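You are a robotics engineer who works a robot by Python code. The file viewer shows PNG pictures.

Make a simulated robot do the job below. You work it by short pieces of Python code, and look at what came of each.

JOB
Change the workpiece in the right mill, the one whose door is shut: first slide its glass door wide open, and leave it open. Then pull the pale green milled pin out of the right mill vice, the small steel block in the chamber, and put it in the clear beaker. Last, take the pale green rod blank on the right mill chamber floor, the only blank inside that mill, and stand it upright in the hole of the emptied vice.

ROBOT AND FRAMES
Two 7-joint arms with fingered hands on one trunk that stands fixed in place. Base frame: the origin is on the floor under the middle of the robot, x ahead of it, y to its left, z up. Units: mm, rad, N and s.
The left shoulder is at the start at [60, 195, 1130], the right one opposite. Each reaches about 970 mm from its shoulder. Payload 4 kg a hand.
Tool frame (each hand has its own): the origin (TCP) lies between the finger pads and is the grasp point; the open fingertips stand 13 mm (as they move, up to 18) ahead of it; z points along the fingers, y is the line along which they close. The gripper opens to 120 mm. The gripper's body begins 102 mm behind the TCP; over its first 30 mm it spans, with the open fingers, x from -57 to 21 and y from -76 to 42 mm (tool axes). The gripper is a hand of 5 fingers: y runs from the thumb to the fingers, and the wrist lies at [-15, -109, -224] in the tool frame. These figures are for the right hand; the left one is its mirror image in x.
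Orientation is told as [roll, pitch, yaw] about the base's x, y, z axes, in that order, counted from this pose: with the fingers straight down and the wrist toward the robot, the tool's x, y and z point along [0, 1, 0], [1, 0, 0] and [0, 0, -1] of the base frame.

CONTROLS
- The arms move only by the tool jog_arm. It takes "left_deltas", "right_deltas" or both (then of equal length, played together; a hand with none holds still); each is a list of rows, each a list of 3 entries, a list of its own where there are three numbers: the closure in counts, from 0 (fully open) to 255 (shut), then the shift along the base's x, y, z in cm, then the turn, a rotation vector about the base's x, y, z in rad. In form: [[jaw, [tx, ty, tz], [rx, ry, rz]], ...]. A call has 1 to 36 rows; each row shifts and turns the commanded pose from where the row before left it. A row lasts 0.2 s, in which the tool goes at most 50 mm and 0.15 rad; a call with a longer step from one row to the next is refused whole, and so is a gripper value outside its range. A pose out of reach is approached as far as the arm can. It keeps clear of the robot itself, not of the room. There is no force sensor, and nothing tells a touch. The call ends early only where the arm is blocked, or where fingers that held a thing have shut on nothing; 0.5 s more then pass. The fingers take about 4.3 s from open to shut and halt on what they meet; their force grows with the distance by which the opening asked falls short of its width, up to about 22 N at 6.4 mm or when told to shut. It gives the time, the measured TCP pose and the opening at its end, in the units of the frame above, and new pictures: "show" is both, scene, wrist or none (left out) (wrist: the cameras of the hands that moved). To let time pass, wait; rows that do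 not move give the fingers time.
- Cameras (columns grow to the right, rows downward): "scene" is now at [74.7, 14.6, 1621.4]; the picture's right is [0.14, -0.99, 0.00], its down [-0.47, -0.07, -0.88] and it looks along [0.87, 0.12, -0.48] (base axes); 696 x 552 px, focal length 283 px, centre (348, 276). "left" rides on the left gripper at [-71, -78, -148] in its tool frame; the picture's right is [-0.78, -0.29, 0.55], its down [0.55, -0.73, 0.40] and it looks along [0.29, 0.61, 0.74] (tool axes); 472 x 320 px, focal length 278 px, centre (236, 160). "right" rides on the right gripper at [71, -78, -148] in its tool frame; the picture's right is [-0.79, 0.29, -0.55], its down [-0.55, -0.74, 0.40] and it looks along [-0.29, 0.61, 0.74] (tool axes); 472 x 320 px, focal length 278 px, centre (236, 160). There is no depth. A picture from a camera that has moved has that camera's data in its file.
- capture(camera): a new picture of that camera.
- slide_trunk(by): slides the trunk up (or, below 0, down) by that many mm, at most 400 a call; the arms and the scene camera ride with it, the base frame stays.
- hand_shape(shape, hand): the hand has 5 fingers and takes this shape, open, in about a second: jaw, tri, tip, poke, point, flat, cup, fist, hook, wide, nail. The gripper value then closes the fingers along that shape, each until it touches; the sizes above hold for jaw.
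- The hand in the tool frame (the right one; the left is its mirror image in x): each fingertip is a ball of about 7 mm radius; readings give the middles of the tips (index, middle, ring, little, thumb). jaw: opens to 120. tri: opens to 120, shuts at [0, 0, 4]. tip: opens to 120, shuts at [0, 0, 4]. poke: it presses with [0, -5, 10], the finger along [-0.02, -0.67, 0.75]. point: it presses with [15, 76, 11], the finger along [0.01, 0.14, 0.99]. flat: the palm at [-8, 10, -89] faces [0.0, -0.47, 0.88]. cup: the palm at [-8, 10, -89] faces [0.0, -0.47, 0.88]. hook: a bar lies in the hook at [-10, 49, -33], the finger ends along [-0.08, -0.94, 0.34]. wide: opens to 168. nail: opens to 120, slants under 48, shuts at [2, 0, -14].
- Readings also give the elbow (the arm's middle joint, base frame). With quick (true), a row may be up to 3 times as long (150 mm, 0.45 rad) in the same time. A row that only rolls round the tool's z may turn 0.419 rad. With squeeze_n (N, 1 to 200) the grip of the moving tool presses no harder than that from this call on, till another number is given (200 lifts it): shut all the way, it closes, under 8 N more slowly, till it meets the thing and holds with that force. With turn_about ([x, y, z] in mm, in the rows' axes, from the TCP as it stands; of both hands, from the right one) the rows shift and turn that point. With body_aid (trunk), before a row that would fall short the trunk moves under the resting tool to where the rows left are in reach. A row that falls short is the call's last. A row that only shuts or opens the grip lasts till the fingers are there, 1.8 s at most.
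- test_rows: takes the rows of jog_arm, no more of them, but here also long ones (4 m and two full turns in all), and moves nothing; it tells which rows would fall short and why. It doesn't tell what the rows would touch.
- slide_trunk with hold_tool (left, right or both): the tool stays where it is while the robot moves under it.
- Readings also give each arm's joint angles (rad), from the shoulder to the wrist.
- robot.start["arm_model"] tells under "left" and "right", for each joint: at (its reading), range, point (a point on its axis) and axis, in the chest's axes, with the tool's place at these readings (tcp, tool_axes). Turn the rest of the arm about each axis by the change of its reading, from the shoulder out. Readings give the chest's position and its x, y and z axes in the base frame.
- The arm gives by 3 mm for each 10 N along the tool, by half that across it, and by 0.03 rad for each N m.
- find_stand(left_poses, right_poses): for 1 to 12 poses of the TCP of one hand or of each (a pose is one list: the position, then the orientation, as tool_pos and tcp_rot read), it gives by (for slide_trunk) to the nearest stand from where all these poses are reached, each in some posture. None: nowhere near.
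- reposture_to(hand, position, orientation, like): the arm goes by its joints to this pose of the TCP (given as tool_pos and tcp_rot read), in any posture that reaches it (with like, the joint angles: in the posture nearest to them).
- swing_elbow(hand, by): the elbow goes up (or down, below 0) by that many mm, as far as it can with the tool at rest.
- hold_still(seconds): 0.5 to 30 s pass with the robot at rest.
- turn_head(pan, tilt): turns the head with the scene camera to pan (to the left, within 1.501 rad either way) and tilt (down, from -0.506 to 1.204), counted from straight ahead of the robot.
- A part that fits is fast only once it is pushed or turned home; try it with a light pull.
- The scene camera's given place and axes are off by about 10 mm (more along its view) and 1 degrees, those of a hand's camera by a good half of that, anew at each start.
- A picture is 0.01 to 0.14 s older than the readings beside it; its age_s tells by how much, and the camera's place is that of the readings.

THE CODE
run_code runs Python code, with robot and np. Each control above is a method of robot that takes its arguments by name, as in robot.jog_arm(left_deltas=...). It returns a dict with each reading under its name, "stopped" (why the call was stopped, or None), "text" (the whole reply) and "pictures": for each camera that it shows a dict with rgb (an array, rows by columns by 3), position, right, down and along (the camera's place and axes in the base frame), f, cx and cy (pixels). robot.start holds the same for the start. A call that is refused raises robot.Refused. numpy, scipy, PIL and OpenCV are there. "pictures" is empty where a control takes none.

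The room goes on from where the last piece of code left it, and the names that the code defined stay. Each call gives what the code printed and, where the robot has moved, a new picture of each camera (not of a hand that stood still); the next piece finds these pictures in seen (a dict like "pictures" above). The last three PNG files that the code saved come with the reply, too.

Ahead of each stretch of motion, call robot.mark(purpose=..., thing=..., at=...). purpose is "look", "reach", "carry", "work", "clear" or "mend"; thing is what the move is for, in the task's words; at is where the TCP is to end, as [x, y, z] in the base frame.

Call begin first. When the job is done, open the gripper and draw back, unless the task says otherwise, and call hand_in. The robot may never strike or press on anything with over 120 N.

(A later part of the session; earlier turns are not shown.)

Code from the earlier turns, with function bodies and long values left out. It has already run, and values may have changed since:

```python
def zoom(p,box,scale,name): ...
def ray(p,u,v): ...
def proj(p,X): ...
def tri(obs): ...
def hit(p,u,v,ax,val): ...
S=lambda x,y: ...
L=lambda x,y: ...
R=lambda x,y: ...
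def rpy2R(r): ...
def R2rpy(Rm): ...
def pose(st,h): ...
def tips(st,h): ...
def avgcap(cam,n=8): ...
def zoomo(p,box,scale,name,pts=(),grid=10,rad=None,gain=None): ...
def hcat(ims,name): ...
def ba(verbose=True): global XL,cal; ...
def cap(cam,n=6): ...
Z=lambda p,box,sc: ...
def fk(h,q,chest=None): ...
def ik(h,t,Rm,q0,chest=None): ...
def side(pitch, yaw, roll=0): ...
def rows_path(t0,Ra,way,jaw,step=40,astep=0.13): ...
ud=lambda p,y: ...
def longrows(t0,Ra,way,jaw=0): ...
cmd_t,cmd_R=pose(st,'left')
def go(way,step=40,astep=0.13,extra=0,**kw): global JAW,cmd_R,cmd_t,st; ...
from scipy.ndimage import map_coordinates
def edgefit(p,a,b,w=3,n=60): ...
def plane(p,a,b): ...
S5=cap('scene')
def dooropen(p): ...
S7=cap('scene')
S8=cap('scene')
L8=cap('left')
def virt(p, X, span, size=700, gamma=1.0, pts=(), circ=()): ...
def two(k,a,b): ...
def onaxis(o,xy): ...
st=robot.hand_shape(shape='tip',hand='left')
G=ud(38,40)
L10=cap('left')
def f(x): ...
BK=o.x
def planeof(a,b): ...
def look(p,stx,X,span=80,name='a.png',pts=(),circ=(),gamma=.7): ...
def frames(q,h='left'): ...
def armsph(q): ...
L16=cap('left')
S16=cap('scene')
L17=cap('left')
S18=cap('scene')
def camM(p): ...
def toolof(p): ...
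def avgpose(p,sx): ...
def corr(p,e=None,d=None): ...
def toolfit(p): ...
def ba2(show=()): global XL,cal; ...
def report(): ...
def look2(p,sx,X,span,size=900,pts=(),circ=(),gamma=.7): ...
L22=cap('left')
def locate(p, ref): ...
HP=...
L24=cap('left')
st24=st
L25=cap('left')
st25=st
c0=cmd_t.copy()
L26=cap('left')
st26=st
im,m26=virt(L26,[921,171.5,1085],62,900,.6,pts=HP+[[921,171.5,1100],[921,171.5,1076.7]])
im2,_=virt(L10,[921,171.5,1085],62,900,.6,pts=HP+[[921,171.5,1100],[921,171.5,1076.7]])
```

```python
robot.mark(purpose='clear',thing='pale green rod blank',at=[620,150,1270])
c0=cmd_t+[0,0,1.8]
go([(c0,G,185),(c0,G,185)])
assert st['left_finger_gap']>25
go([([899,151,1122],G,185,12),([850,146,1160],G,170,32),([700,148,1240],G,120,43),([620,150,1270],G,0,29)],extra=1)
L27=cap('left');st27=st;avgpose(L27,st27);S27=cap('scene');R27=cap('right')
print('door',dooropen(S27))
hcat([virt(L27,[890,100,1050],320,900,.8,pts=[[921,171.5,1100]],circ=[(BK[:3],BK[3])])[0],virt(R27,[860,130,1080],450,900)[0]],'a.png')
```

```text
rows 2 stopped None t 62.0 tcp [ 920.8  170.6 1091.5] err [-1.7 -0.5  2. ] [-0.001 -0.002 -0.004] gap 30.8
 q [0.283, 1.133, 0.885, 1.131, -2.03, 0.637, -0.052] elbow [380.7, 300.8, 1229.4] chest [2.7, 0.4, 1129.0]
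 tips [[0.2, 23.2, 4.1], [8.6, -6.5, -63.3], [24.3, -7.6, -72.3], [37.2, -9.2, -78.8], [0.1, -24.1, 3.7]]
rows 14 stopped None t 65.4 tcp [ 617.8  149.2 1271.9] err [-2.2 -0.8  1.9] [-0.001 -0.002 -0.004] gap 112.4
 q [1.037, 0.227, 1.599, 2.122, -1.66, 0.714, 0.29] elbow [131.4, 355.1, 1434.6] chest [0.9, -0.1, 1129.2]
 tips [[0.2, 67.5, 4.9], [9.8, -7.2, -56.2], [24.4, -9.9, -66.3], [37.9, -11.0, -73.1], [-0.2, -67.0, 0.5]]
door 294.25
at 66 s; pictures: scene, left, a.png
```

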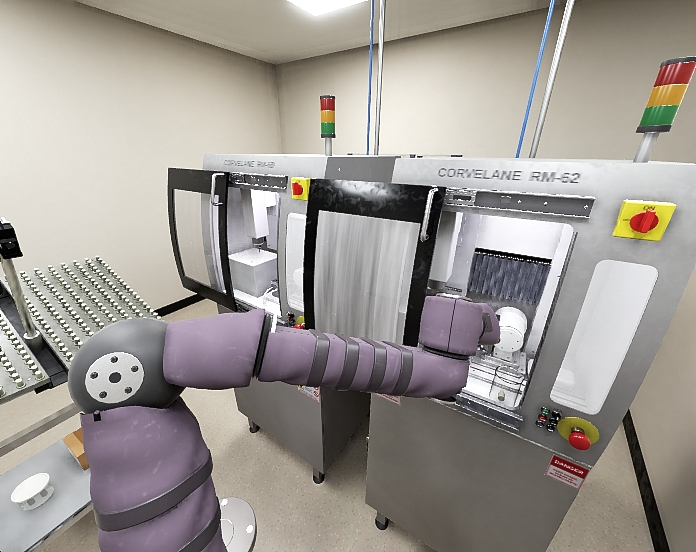

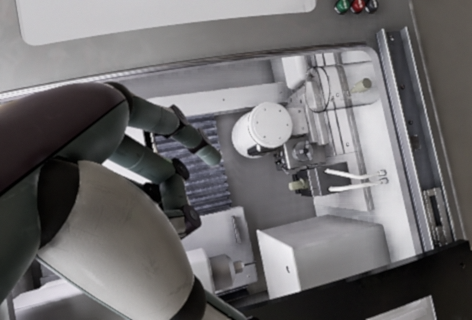

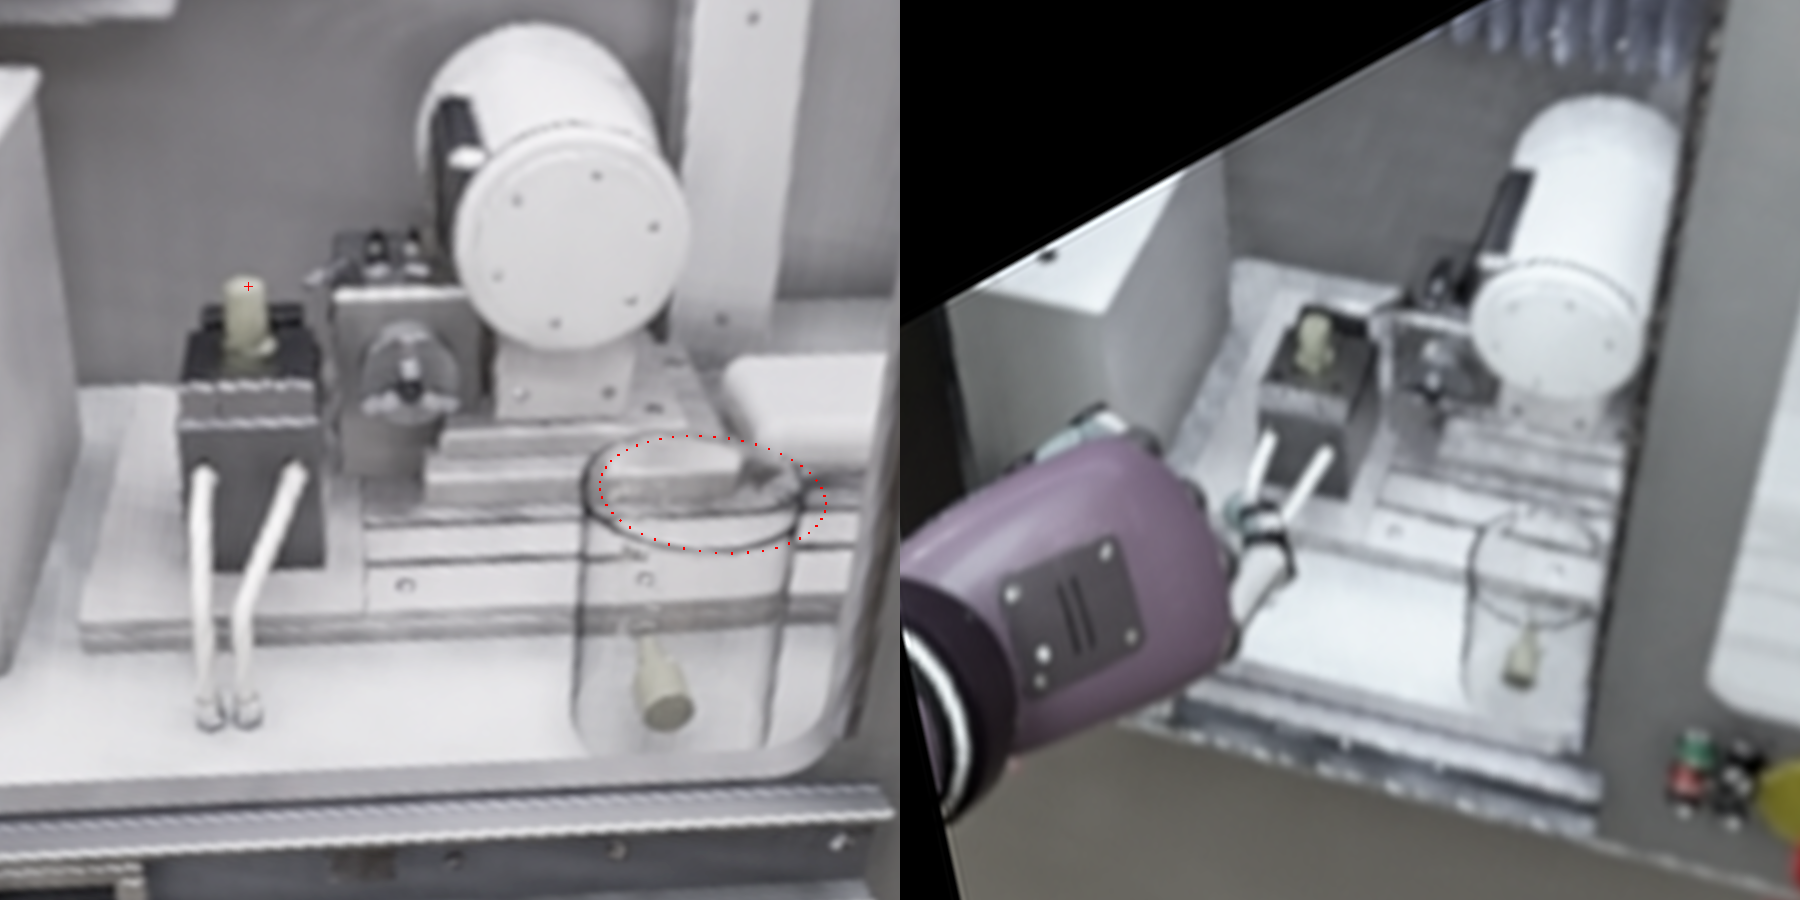

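```python
hcat([virt(p,[830,19,1030],150,450,circ=[(BK[:3],BK[3])])[0] for p in (S5,S16,S18,S27)],'a.png')
hcat([virt(p,[830,19,1030],150,450,.8,circ=[(BK[:3],BK[3])])[0] for p in (L8,L16,L17,L27)],'b.png')
def edge_top(p):
    c=corr(p);g=p['rgb'].astype(float).mean(2);ds=np.arange(270,325,.25)
    uv=np.array([proj(c,XL['winTR']+[-25,0,-130]+np.array([-0.048,0.9988,0])*d) for d in ds])
    return ds[np.gradient(map_coordinates(g,[uv[:,1]-.5,uv[:,0]-.5],order=3)).argmax()]
print([edge_top(p) for p in (S7,S8,S18,S27)])
```

```text
[np.float64(299.25), np.float64(298.75), np.float64(299.0), np.float64(298.75)]
at 66 s; pictures: a.png, b.png
```

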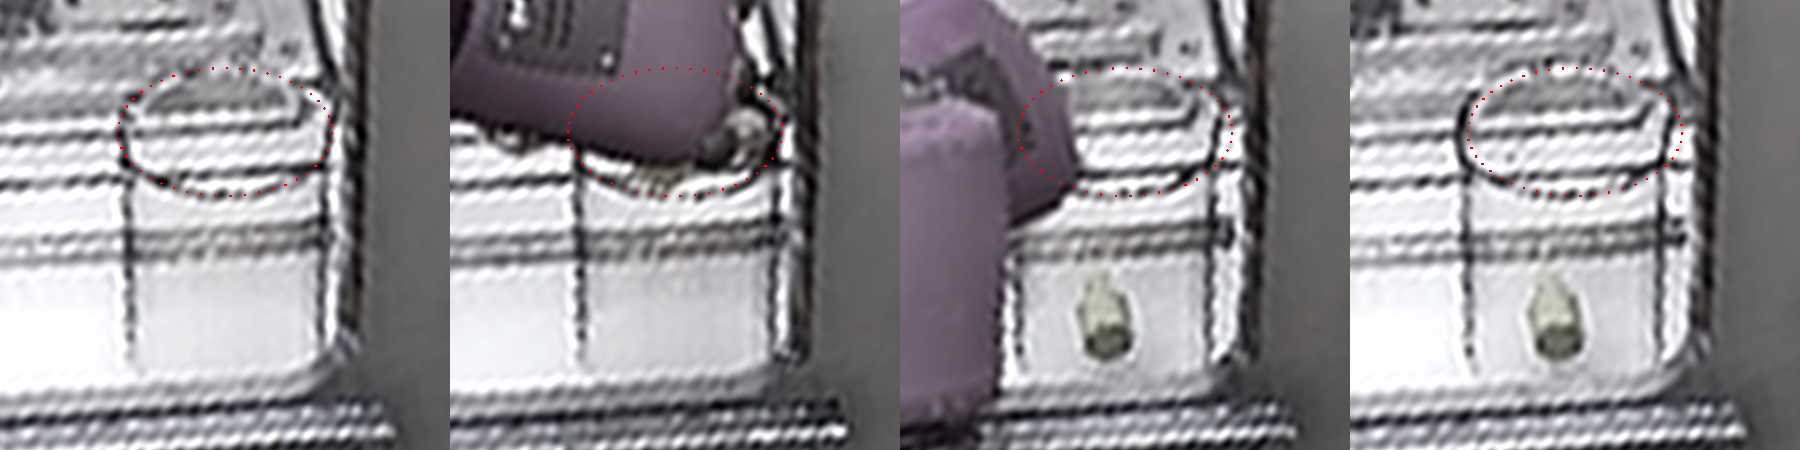

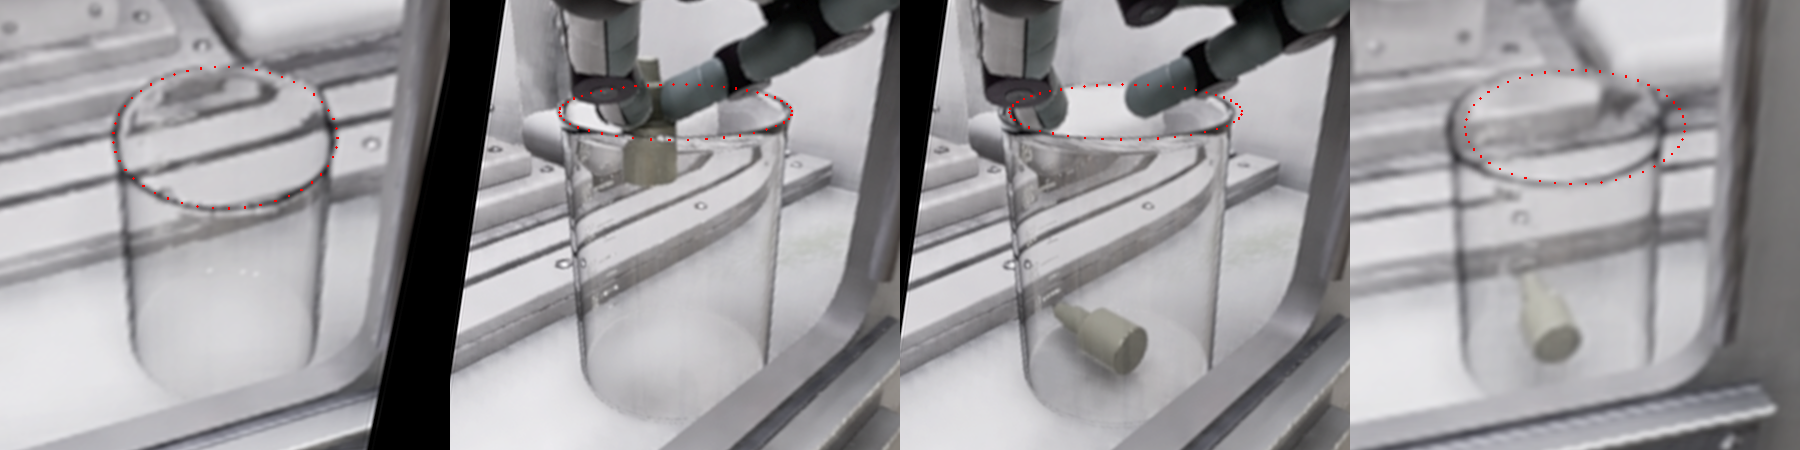

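Request:
hand_in()

```text
Handed in.
```

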